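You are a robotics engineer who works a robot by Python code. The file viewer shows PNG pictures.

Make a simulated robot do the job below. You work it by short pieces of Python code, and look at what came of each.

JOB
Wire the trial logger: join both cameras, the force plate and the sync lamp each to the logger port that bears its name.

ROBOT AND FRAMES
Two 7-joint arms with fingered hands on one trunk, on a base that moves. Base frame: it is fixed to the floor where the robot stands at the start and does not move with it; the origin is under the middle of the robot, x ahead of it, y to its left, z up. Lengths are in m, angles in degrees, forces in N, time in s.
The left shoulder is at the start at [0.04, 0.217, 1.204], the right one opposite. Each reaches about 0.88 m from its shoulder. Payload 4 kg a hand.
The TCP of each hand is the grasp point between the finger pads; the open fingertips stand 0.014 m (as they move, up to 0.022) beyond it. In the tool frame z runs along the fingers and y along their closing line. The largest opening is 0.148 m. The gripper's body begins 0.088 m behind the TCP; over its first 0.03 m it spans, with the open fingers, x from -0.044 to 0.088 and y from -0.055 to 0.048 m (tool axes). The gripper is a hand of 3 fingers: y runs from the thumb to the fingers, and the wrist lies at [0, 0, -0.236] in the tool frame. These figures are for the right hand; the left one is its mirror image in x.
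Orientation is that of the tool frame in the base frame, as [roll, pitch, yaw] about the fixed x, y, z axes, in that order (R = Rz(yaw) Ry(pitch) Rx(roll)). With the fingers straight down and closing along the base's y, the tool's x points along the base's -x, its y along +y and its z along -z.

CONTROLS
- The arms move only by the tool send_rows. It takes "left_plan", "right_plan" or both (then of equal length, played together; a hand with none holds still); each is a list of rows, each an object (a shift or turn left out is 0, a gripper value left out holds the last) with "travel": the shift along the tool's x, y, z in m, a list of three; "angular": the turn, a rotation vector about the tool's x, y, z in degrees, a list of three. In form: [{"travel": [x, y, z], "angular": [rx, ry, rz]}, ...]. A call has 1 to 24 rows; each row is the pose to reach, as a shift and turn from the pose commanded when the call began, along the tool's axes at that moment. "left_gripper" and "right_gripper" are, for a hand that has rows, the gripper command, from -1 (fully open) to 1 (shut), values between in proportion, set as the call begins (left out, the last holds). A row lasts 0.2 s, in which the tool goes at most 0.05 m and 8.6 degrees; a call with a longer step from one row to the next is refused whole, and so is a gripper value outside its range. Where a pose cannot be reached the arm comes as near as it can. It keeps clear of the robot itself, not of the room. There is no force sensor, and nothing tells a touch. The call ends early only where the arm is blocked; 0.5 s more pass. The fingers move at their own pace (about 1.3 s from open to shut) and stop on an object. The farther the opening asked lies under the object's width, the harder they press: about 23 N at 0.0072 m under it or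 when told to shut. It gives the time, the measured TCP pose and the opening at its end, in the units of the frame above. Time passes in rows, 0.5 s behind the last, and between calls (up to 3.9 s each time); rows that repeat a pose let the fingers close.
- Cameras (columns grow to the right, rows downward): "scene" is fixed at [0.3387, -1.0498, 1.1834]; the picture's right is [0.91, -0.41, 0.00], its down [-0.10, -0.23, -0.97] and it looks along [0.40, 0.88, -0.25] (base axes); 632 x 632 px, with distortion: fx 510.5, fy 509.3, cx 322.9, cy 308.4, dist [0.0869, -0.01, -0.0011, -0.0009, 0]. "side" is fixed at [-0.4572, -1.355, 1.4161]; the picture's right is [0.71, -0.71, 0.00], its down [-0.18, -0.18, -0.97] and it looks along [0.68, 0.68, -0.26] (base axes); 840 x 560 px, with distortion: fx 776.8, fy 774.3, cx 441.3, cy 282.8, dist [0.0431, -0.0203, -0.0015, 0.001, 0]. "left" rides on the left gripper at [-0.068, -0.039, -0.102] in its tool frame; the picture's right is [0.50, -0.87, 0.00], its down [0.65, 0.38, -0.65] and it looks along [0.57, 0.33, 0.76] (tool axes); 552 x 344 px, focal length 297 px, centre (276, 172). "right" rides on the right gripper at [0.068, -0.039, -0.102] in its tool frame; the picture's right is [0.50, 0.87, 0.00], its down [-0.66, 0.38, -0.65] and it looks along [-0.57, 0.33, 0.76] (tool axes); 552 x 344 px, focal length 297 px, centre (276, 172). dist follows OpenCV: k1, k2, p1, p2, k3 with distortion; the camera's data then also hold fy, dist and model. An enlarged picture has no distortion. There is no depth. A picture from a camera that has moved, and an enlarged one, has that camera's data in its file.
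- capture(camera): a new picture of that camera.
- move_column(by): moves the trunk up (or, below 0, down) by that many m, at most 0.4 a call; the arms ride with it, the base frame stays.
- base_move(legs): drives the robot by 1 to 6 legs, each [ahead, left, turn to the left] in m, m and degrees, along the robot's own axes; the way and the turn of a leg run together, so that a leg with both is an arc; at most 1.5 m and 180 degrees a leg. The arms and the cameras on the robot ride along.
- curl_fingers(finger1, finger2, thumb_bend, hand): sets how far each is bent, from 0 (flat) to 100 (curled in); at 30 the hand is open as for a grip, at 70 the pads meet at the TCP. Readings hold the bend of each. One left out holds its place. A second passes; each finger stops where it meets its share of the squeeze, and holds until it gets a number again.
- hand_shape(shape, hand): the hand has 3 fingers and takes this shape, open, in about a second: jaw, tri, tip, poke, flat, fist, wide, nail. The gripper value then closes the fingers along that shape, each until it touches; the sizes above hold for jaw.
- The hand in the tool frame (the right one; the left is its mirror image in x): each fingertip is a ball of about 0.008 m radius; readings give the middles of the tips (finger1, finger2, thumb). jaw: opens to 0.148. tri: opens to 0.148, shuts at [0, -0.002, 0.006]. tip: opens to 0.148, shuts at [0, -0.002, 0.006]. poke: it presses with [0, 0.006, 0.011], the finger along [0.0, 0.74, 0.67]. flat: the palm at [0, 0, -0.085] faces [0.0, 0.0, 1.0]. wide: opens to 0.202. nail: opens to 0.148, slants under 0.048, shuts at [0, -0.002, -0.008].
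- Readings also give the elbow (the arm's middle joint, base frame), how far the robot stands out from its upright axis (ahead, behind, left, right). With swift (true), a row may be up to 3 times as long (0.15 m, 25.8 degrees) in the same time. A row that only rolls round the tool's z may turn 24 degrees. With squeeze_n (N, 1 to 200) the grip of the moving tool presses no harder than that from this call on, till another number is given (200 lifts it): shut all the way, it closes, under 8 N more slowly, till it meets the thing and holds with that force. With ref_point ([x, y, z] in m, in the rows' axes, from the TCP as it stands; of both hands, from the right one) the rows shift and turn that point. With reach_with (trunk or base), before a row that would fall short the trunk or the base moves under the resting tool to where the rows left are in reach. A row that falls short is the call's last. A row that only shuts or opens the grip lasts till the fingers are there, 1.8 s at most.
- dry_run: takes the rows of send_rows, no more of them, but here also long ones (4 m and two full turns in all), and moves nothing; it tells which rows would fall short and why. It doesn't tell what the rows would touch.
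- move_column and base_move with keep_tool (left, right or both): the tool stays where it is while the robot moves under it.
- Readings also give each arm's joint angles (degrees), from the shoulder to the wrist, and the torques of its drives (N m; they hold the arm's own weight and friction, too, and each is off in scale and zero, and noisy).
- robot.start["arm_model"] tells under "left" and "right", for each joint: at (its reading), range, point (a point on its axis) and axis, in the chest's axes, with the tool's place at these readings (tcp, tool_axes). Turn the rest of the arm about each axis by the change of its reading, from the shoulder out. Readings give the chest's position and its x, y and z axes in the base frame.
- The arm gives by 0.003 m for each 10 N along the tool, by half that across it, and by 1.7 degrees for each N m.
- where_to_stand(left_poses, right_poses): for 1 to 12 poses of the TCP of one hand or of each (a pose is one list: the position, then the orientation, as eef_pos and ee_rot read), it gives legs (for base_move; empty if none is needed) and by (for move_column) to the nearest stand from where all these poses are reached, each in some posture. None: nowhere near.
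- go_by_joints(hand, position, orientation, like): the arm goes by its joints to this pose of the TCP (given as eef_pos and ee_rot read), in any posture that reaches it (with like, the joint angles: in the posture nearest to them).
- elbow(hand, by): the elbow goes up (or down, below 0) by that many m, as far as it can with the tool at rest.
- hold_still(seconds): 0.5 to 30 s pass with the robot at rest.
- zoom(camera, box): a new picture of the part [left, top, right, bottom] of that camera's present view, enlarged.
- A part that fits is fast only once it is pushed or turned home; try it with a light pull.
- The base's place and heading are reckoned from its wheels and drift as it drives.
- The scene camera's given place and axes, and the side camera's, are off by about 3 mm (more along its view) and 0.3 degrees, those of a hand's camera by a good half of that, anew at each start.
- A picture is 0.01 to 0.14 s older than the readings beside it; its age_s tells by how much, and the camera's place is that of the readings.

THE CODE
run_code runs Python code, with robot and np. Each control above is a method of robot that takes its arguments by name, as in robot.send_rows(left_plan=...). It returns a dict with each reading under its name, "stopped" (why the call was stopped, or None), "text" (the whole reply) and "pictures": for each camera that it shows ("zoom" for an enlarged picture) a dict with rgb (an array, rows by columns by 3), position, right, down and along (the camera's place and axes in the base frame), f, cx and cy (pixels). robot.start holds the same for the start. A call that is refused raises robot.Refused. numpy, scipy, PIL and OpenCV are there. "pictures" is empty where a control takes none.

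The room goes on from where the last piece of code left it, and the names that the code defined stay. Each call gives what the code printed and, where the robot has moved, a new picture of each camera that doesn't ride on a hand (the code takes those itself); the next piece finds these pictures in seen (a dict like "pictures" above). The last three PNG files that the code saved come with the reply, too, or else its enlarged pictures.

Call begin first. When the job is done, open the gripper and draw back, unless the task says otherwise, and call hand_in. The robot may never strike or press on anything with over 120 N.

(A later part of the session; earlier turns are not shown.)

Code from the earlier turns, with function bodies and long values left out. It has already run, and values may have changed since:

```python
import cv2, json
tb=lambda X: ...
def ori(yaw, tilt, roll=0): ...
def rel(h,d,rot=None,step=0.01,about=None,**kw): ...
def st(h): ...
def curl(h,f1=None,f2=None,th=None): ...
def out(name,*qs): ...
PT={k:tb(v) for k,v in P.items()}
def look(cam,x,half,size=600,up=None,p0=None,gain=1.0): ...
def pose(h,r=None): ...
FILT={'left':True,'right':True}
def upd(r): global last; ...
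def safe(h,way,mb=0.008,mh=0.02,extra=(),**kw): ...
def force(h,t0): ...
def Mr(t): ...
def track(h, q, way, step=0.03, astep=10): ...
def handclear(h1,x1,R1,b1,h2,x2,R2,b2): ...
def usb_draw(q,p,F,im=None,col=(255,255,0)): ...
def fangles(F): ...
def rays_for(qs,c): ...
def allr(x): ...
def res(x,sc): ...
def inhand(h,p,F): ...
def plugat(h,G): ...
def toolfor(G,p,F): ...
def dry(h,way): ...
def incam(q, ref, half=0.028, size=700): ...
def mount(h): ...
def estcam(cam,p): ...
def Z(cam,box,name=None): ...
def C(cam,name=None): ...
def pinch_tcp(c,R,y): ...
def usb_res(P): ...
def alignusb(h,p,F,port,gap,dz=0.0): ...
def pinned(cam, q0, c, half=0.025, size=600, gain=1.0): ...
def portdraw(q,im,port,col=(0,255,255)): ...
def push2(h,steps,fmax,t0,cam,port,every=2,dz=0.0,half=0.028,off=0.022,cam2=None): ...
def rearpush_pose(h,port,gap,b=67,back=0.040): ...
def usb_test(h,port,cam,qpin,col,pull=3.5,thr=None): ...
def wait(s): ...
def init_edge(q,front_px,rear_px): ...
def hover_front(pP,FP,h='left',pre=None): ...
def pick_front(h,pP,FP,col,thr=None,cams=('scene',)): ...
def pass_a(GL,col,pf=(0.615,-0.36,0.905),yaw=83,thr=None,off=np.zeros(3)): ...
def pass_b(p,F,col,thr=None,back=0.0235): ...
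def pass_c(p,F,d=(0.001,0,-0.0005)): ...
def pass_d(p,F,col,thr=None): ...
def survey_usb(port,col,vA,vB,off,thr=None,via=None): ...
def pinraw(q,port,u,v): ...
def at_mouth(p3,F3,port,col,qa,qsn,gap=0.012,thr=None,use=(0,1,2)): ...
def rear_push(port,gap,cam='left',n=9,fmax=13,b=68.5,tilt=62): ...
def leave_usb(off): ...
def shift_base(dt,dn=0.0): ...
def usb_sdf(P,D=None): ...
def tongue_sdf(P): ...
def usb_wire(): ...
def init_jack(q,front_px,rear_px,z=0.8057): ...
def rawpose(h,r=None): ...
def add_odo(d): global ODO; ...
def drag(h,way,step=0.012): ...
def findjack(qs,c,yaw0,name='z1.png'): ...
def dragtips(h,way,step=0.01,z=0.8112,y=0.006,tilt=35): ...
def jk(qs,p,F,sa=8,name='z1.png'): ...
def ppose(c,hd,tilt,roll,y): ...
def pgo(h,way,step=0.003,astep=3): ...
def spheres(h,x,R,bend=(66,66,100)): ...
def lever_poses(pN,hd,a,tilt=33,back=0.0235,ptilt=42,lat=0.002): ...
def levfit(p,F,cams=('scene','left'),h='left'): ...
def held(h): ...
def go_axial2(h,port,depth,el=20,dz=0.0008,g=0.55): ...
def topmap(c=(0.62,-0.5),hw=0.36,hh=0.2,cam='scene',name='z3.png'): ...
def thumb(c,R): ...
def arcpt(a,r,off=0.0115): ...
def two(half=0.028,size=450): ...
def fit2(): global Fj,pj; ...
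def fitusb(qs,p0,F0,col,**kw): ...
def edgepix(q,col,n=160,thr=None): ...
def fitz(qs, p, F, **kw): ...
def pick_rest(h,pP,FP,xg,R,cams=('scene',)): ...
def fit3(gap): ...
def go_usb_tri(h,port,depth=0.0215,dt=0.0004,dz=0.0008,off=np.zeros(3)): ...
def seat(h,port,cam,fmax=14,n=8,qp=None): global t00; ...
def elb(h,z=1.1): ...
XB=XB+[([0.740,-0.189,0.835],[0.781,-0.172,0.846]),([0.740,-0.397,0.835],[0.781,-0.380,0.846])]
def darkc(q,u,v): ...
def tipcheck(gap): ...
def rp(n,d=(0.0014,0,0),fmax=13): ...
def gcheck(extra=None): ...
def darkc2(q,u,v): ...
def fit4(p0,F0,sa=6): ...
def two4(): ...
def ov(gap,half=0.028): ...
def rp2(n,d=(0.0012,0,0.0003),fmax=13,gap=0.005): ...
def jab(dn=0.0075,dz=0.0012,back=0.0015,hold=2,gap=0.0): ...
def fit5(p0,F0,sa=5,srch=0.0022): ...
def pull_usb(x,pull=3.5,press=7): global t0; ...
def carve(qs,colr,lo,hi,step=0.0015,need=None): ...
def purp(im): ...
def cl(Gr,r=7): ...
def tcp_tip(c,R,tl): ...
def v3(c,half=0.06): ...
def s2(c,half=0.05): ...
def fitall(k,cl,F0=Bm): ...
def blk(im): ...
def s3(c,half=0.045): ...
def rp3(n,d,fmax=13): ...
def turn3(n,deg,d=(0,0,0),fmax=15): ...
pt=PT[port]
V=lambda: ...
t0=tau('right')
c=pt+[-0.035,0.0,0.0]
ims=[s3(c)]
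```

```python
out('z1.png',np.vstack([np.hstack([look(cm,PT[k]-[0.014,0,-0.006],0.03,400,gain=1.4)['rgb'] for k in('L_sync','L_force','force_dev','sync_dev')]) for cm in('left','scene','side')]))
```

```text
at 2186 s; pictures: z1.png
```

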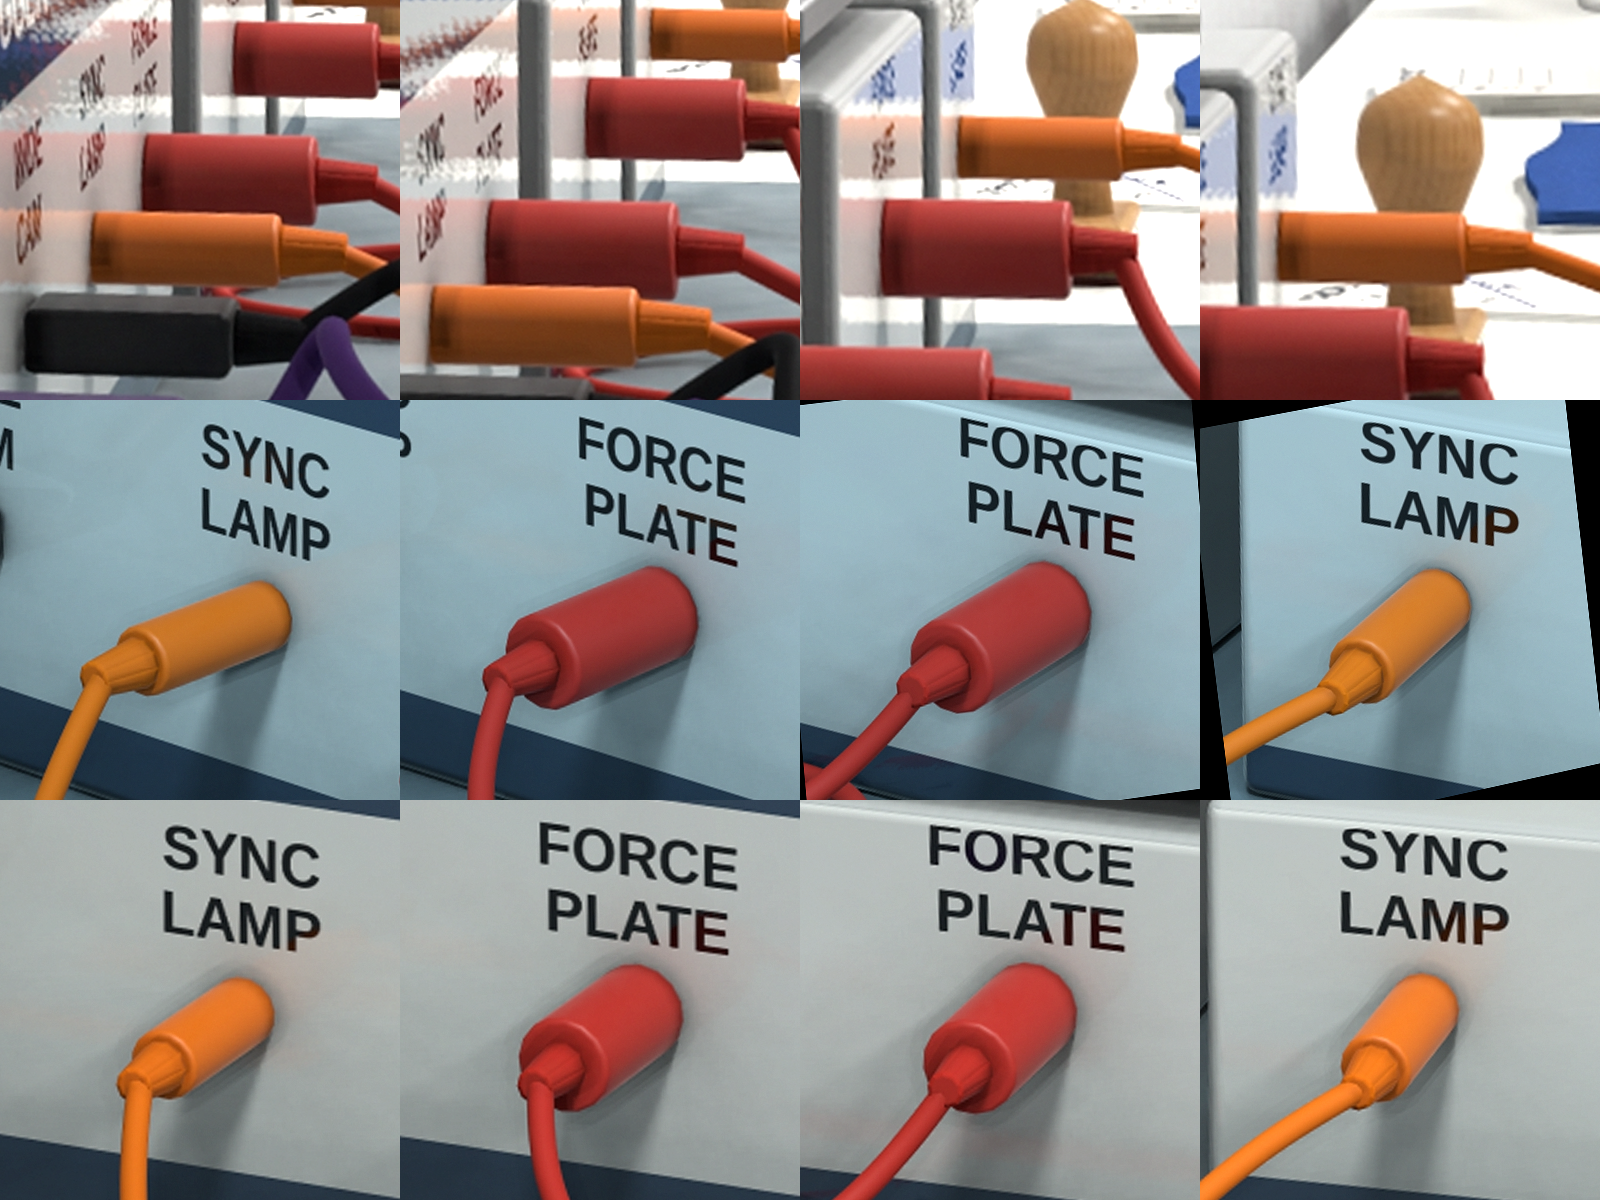

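```python
safe('right',[(np.array([0.66,-0.38,1.0]),ori(180,-35)),(np.array([0.58,-0.33,1.05]),ori(170,-20))],extra=XB)
X,R=pose('left'); safe('left',[(tb(X)+[-0.04,0.0,0.08],R),(np.array([0.58,0.16,1.05]),ori(160,0))],extra=XB)
curl('right',35,35); wait(0.5)
for h in('right','left'): upd(robot.hand_shape(shape='jaw',hand=h))
wait(8); st('right'); st('left')
a=robot.start['pictures']['scene']['rgb']; b=robot.capture(camera='scene')['pictures']['scene']['rgb']
out('z2.png',cv2.resize(a[220:520,60:632],None,fx=1.55,fy=1.55,interpolation=cv2.INTER_CUBIC),cv2.resize(b[220:520,60:632],None,fx=1.55,fy=1.55,interpolation=cv2.INTER_CUBIC))
z=robot.zoom(camera='side',box=[320,230,700,440])['pictures']['zoom']['rgb']; out('z3.png',np.clip(z*1.4,0,255).astype(np.uint8))
ks=('wide_dev','macro_dev','L_macro','L_wide','L_sync','L_force','force_dev','sync_dev')
T_=[look('scene',PT[k]-[0.012,0,-0.008],0.028,400,gain=1.4)['rgb'] for k in ks]
out('z1.png',np.vstack([np.hstack(T_[:4]),np.hstack(T_[4:])]))
```

```text
right tb [ 0.5801 -0.3304  1.0506] yaw 170.0 tilt -19.8 roll -0.1 q [120, 46, -114, 126, 111, -90, -64] bend [30.0, 30.0, 30.0] tips [[0.0708, 0.0406, 0.0064], [-0.0712, 0.0414, 0.0055], [0.0, -0.0818, 0.0064]]
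left tb [0.5802 0.1603 1.0499] yaw 160.0 tilt -0.0 roll -0.1 q [110, 50, -103, 105, -112, 108, -2] bend [30.0, 30.0, 30.0] tips [[-0.0709, 0.0416, 0.0058], [0.0707, 0.0409, 0.0059], [0.0003, -0.0819, 0.0062]]
at 2205 s; pictures: scene, side, z2.png, z3.png, z1.png
```

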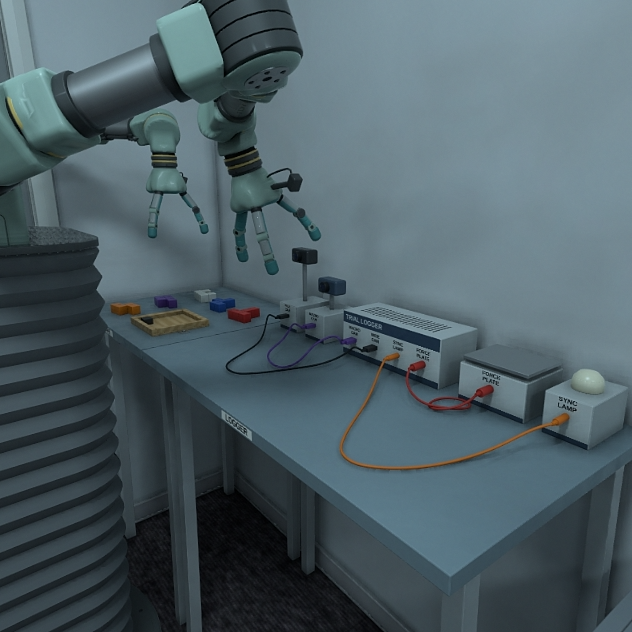

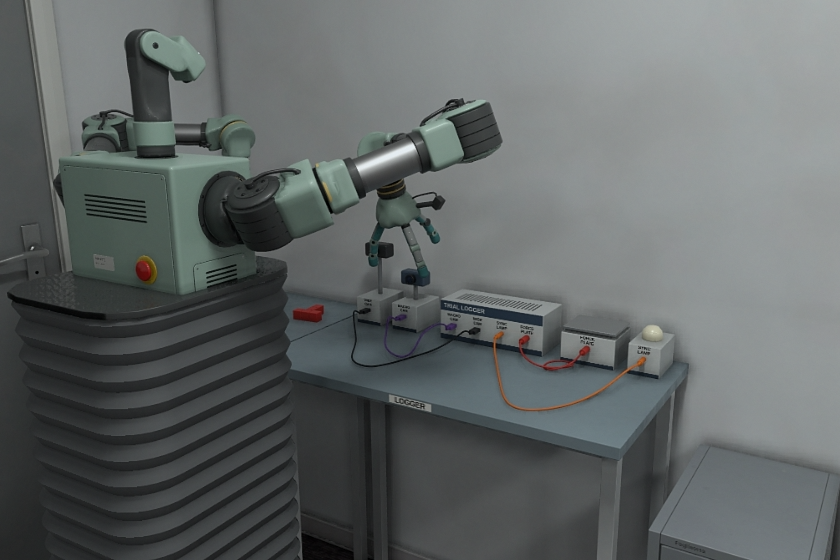

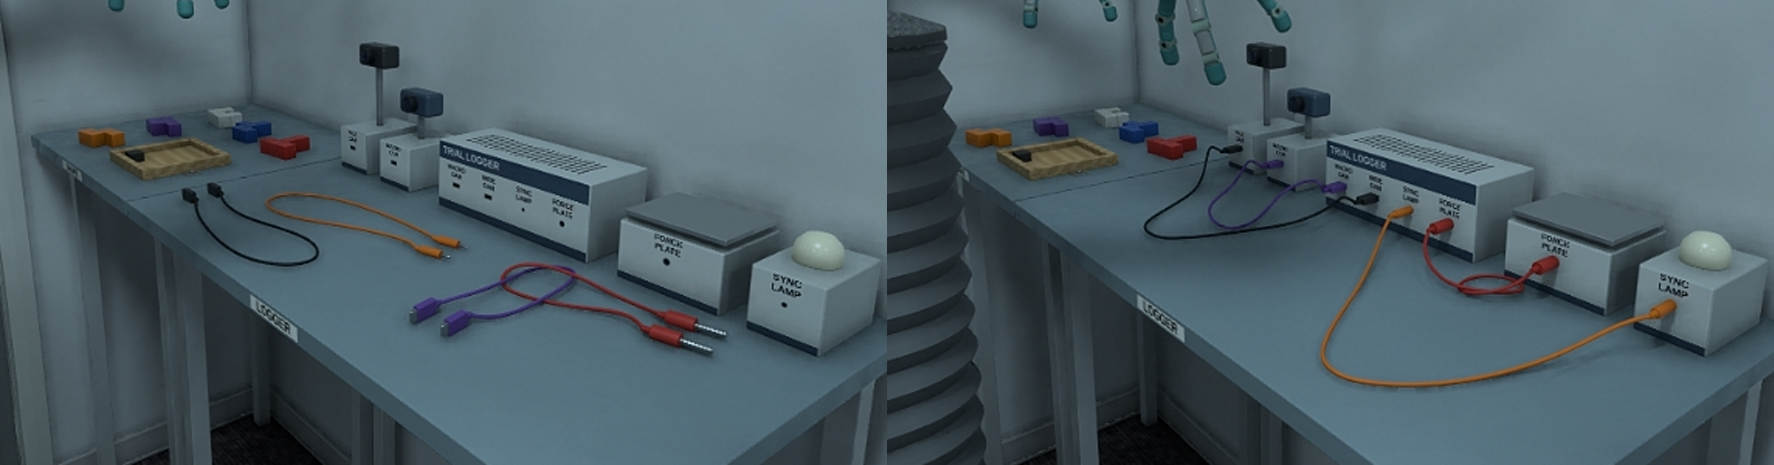

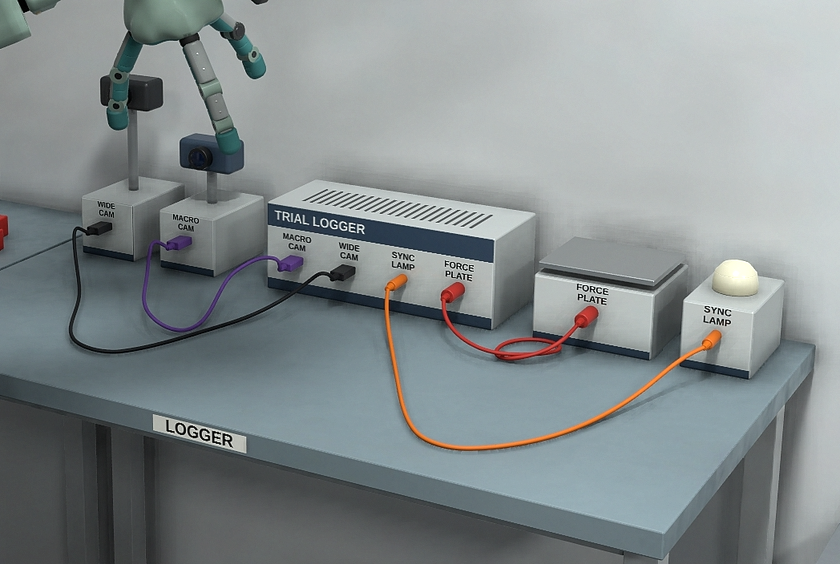

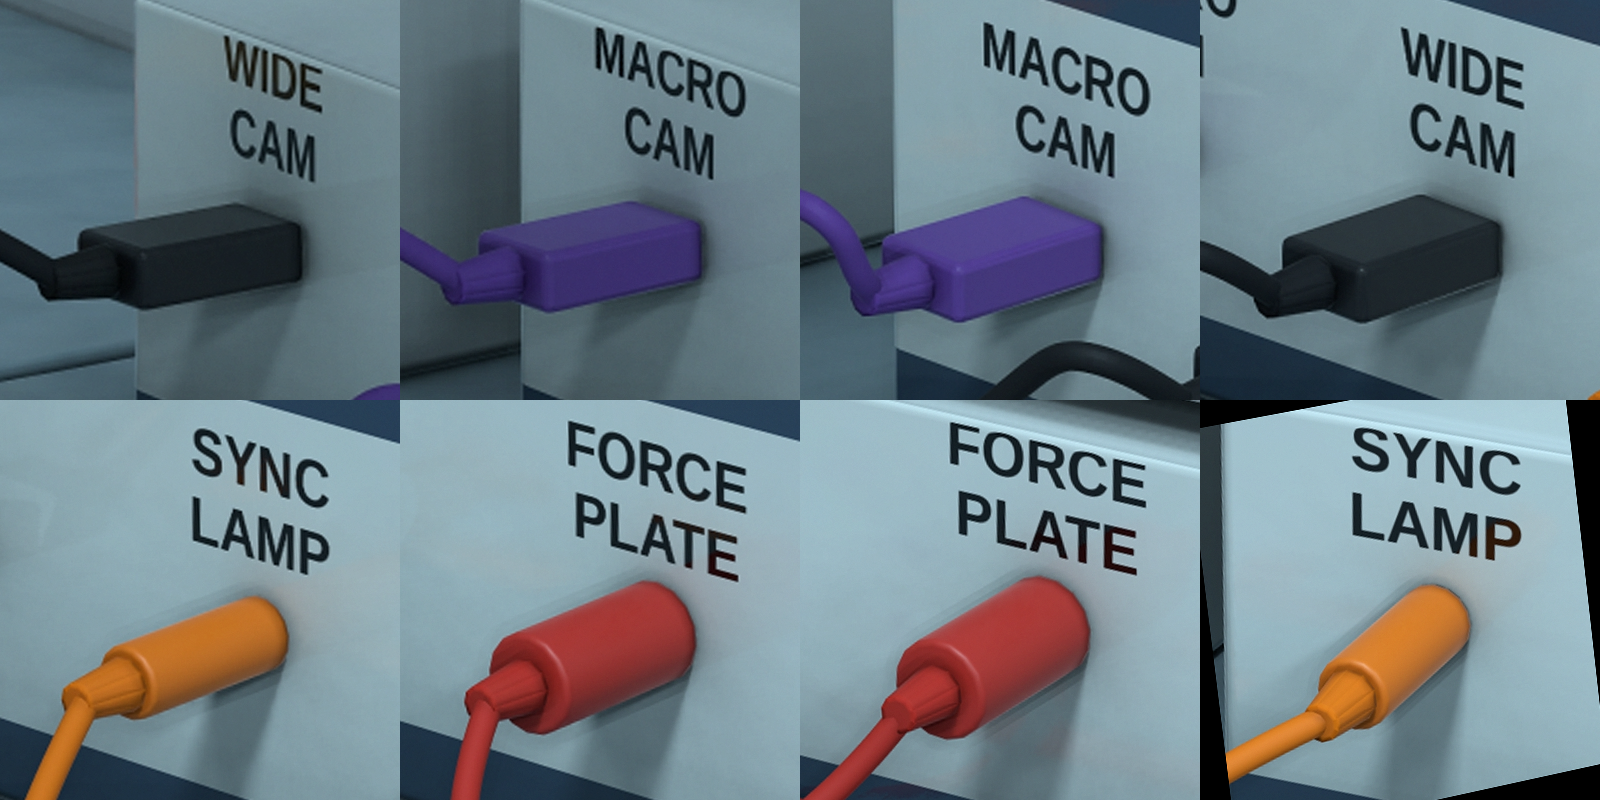

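Request:
hand_in()

```text
Handed in.
```

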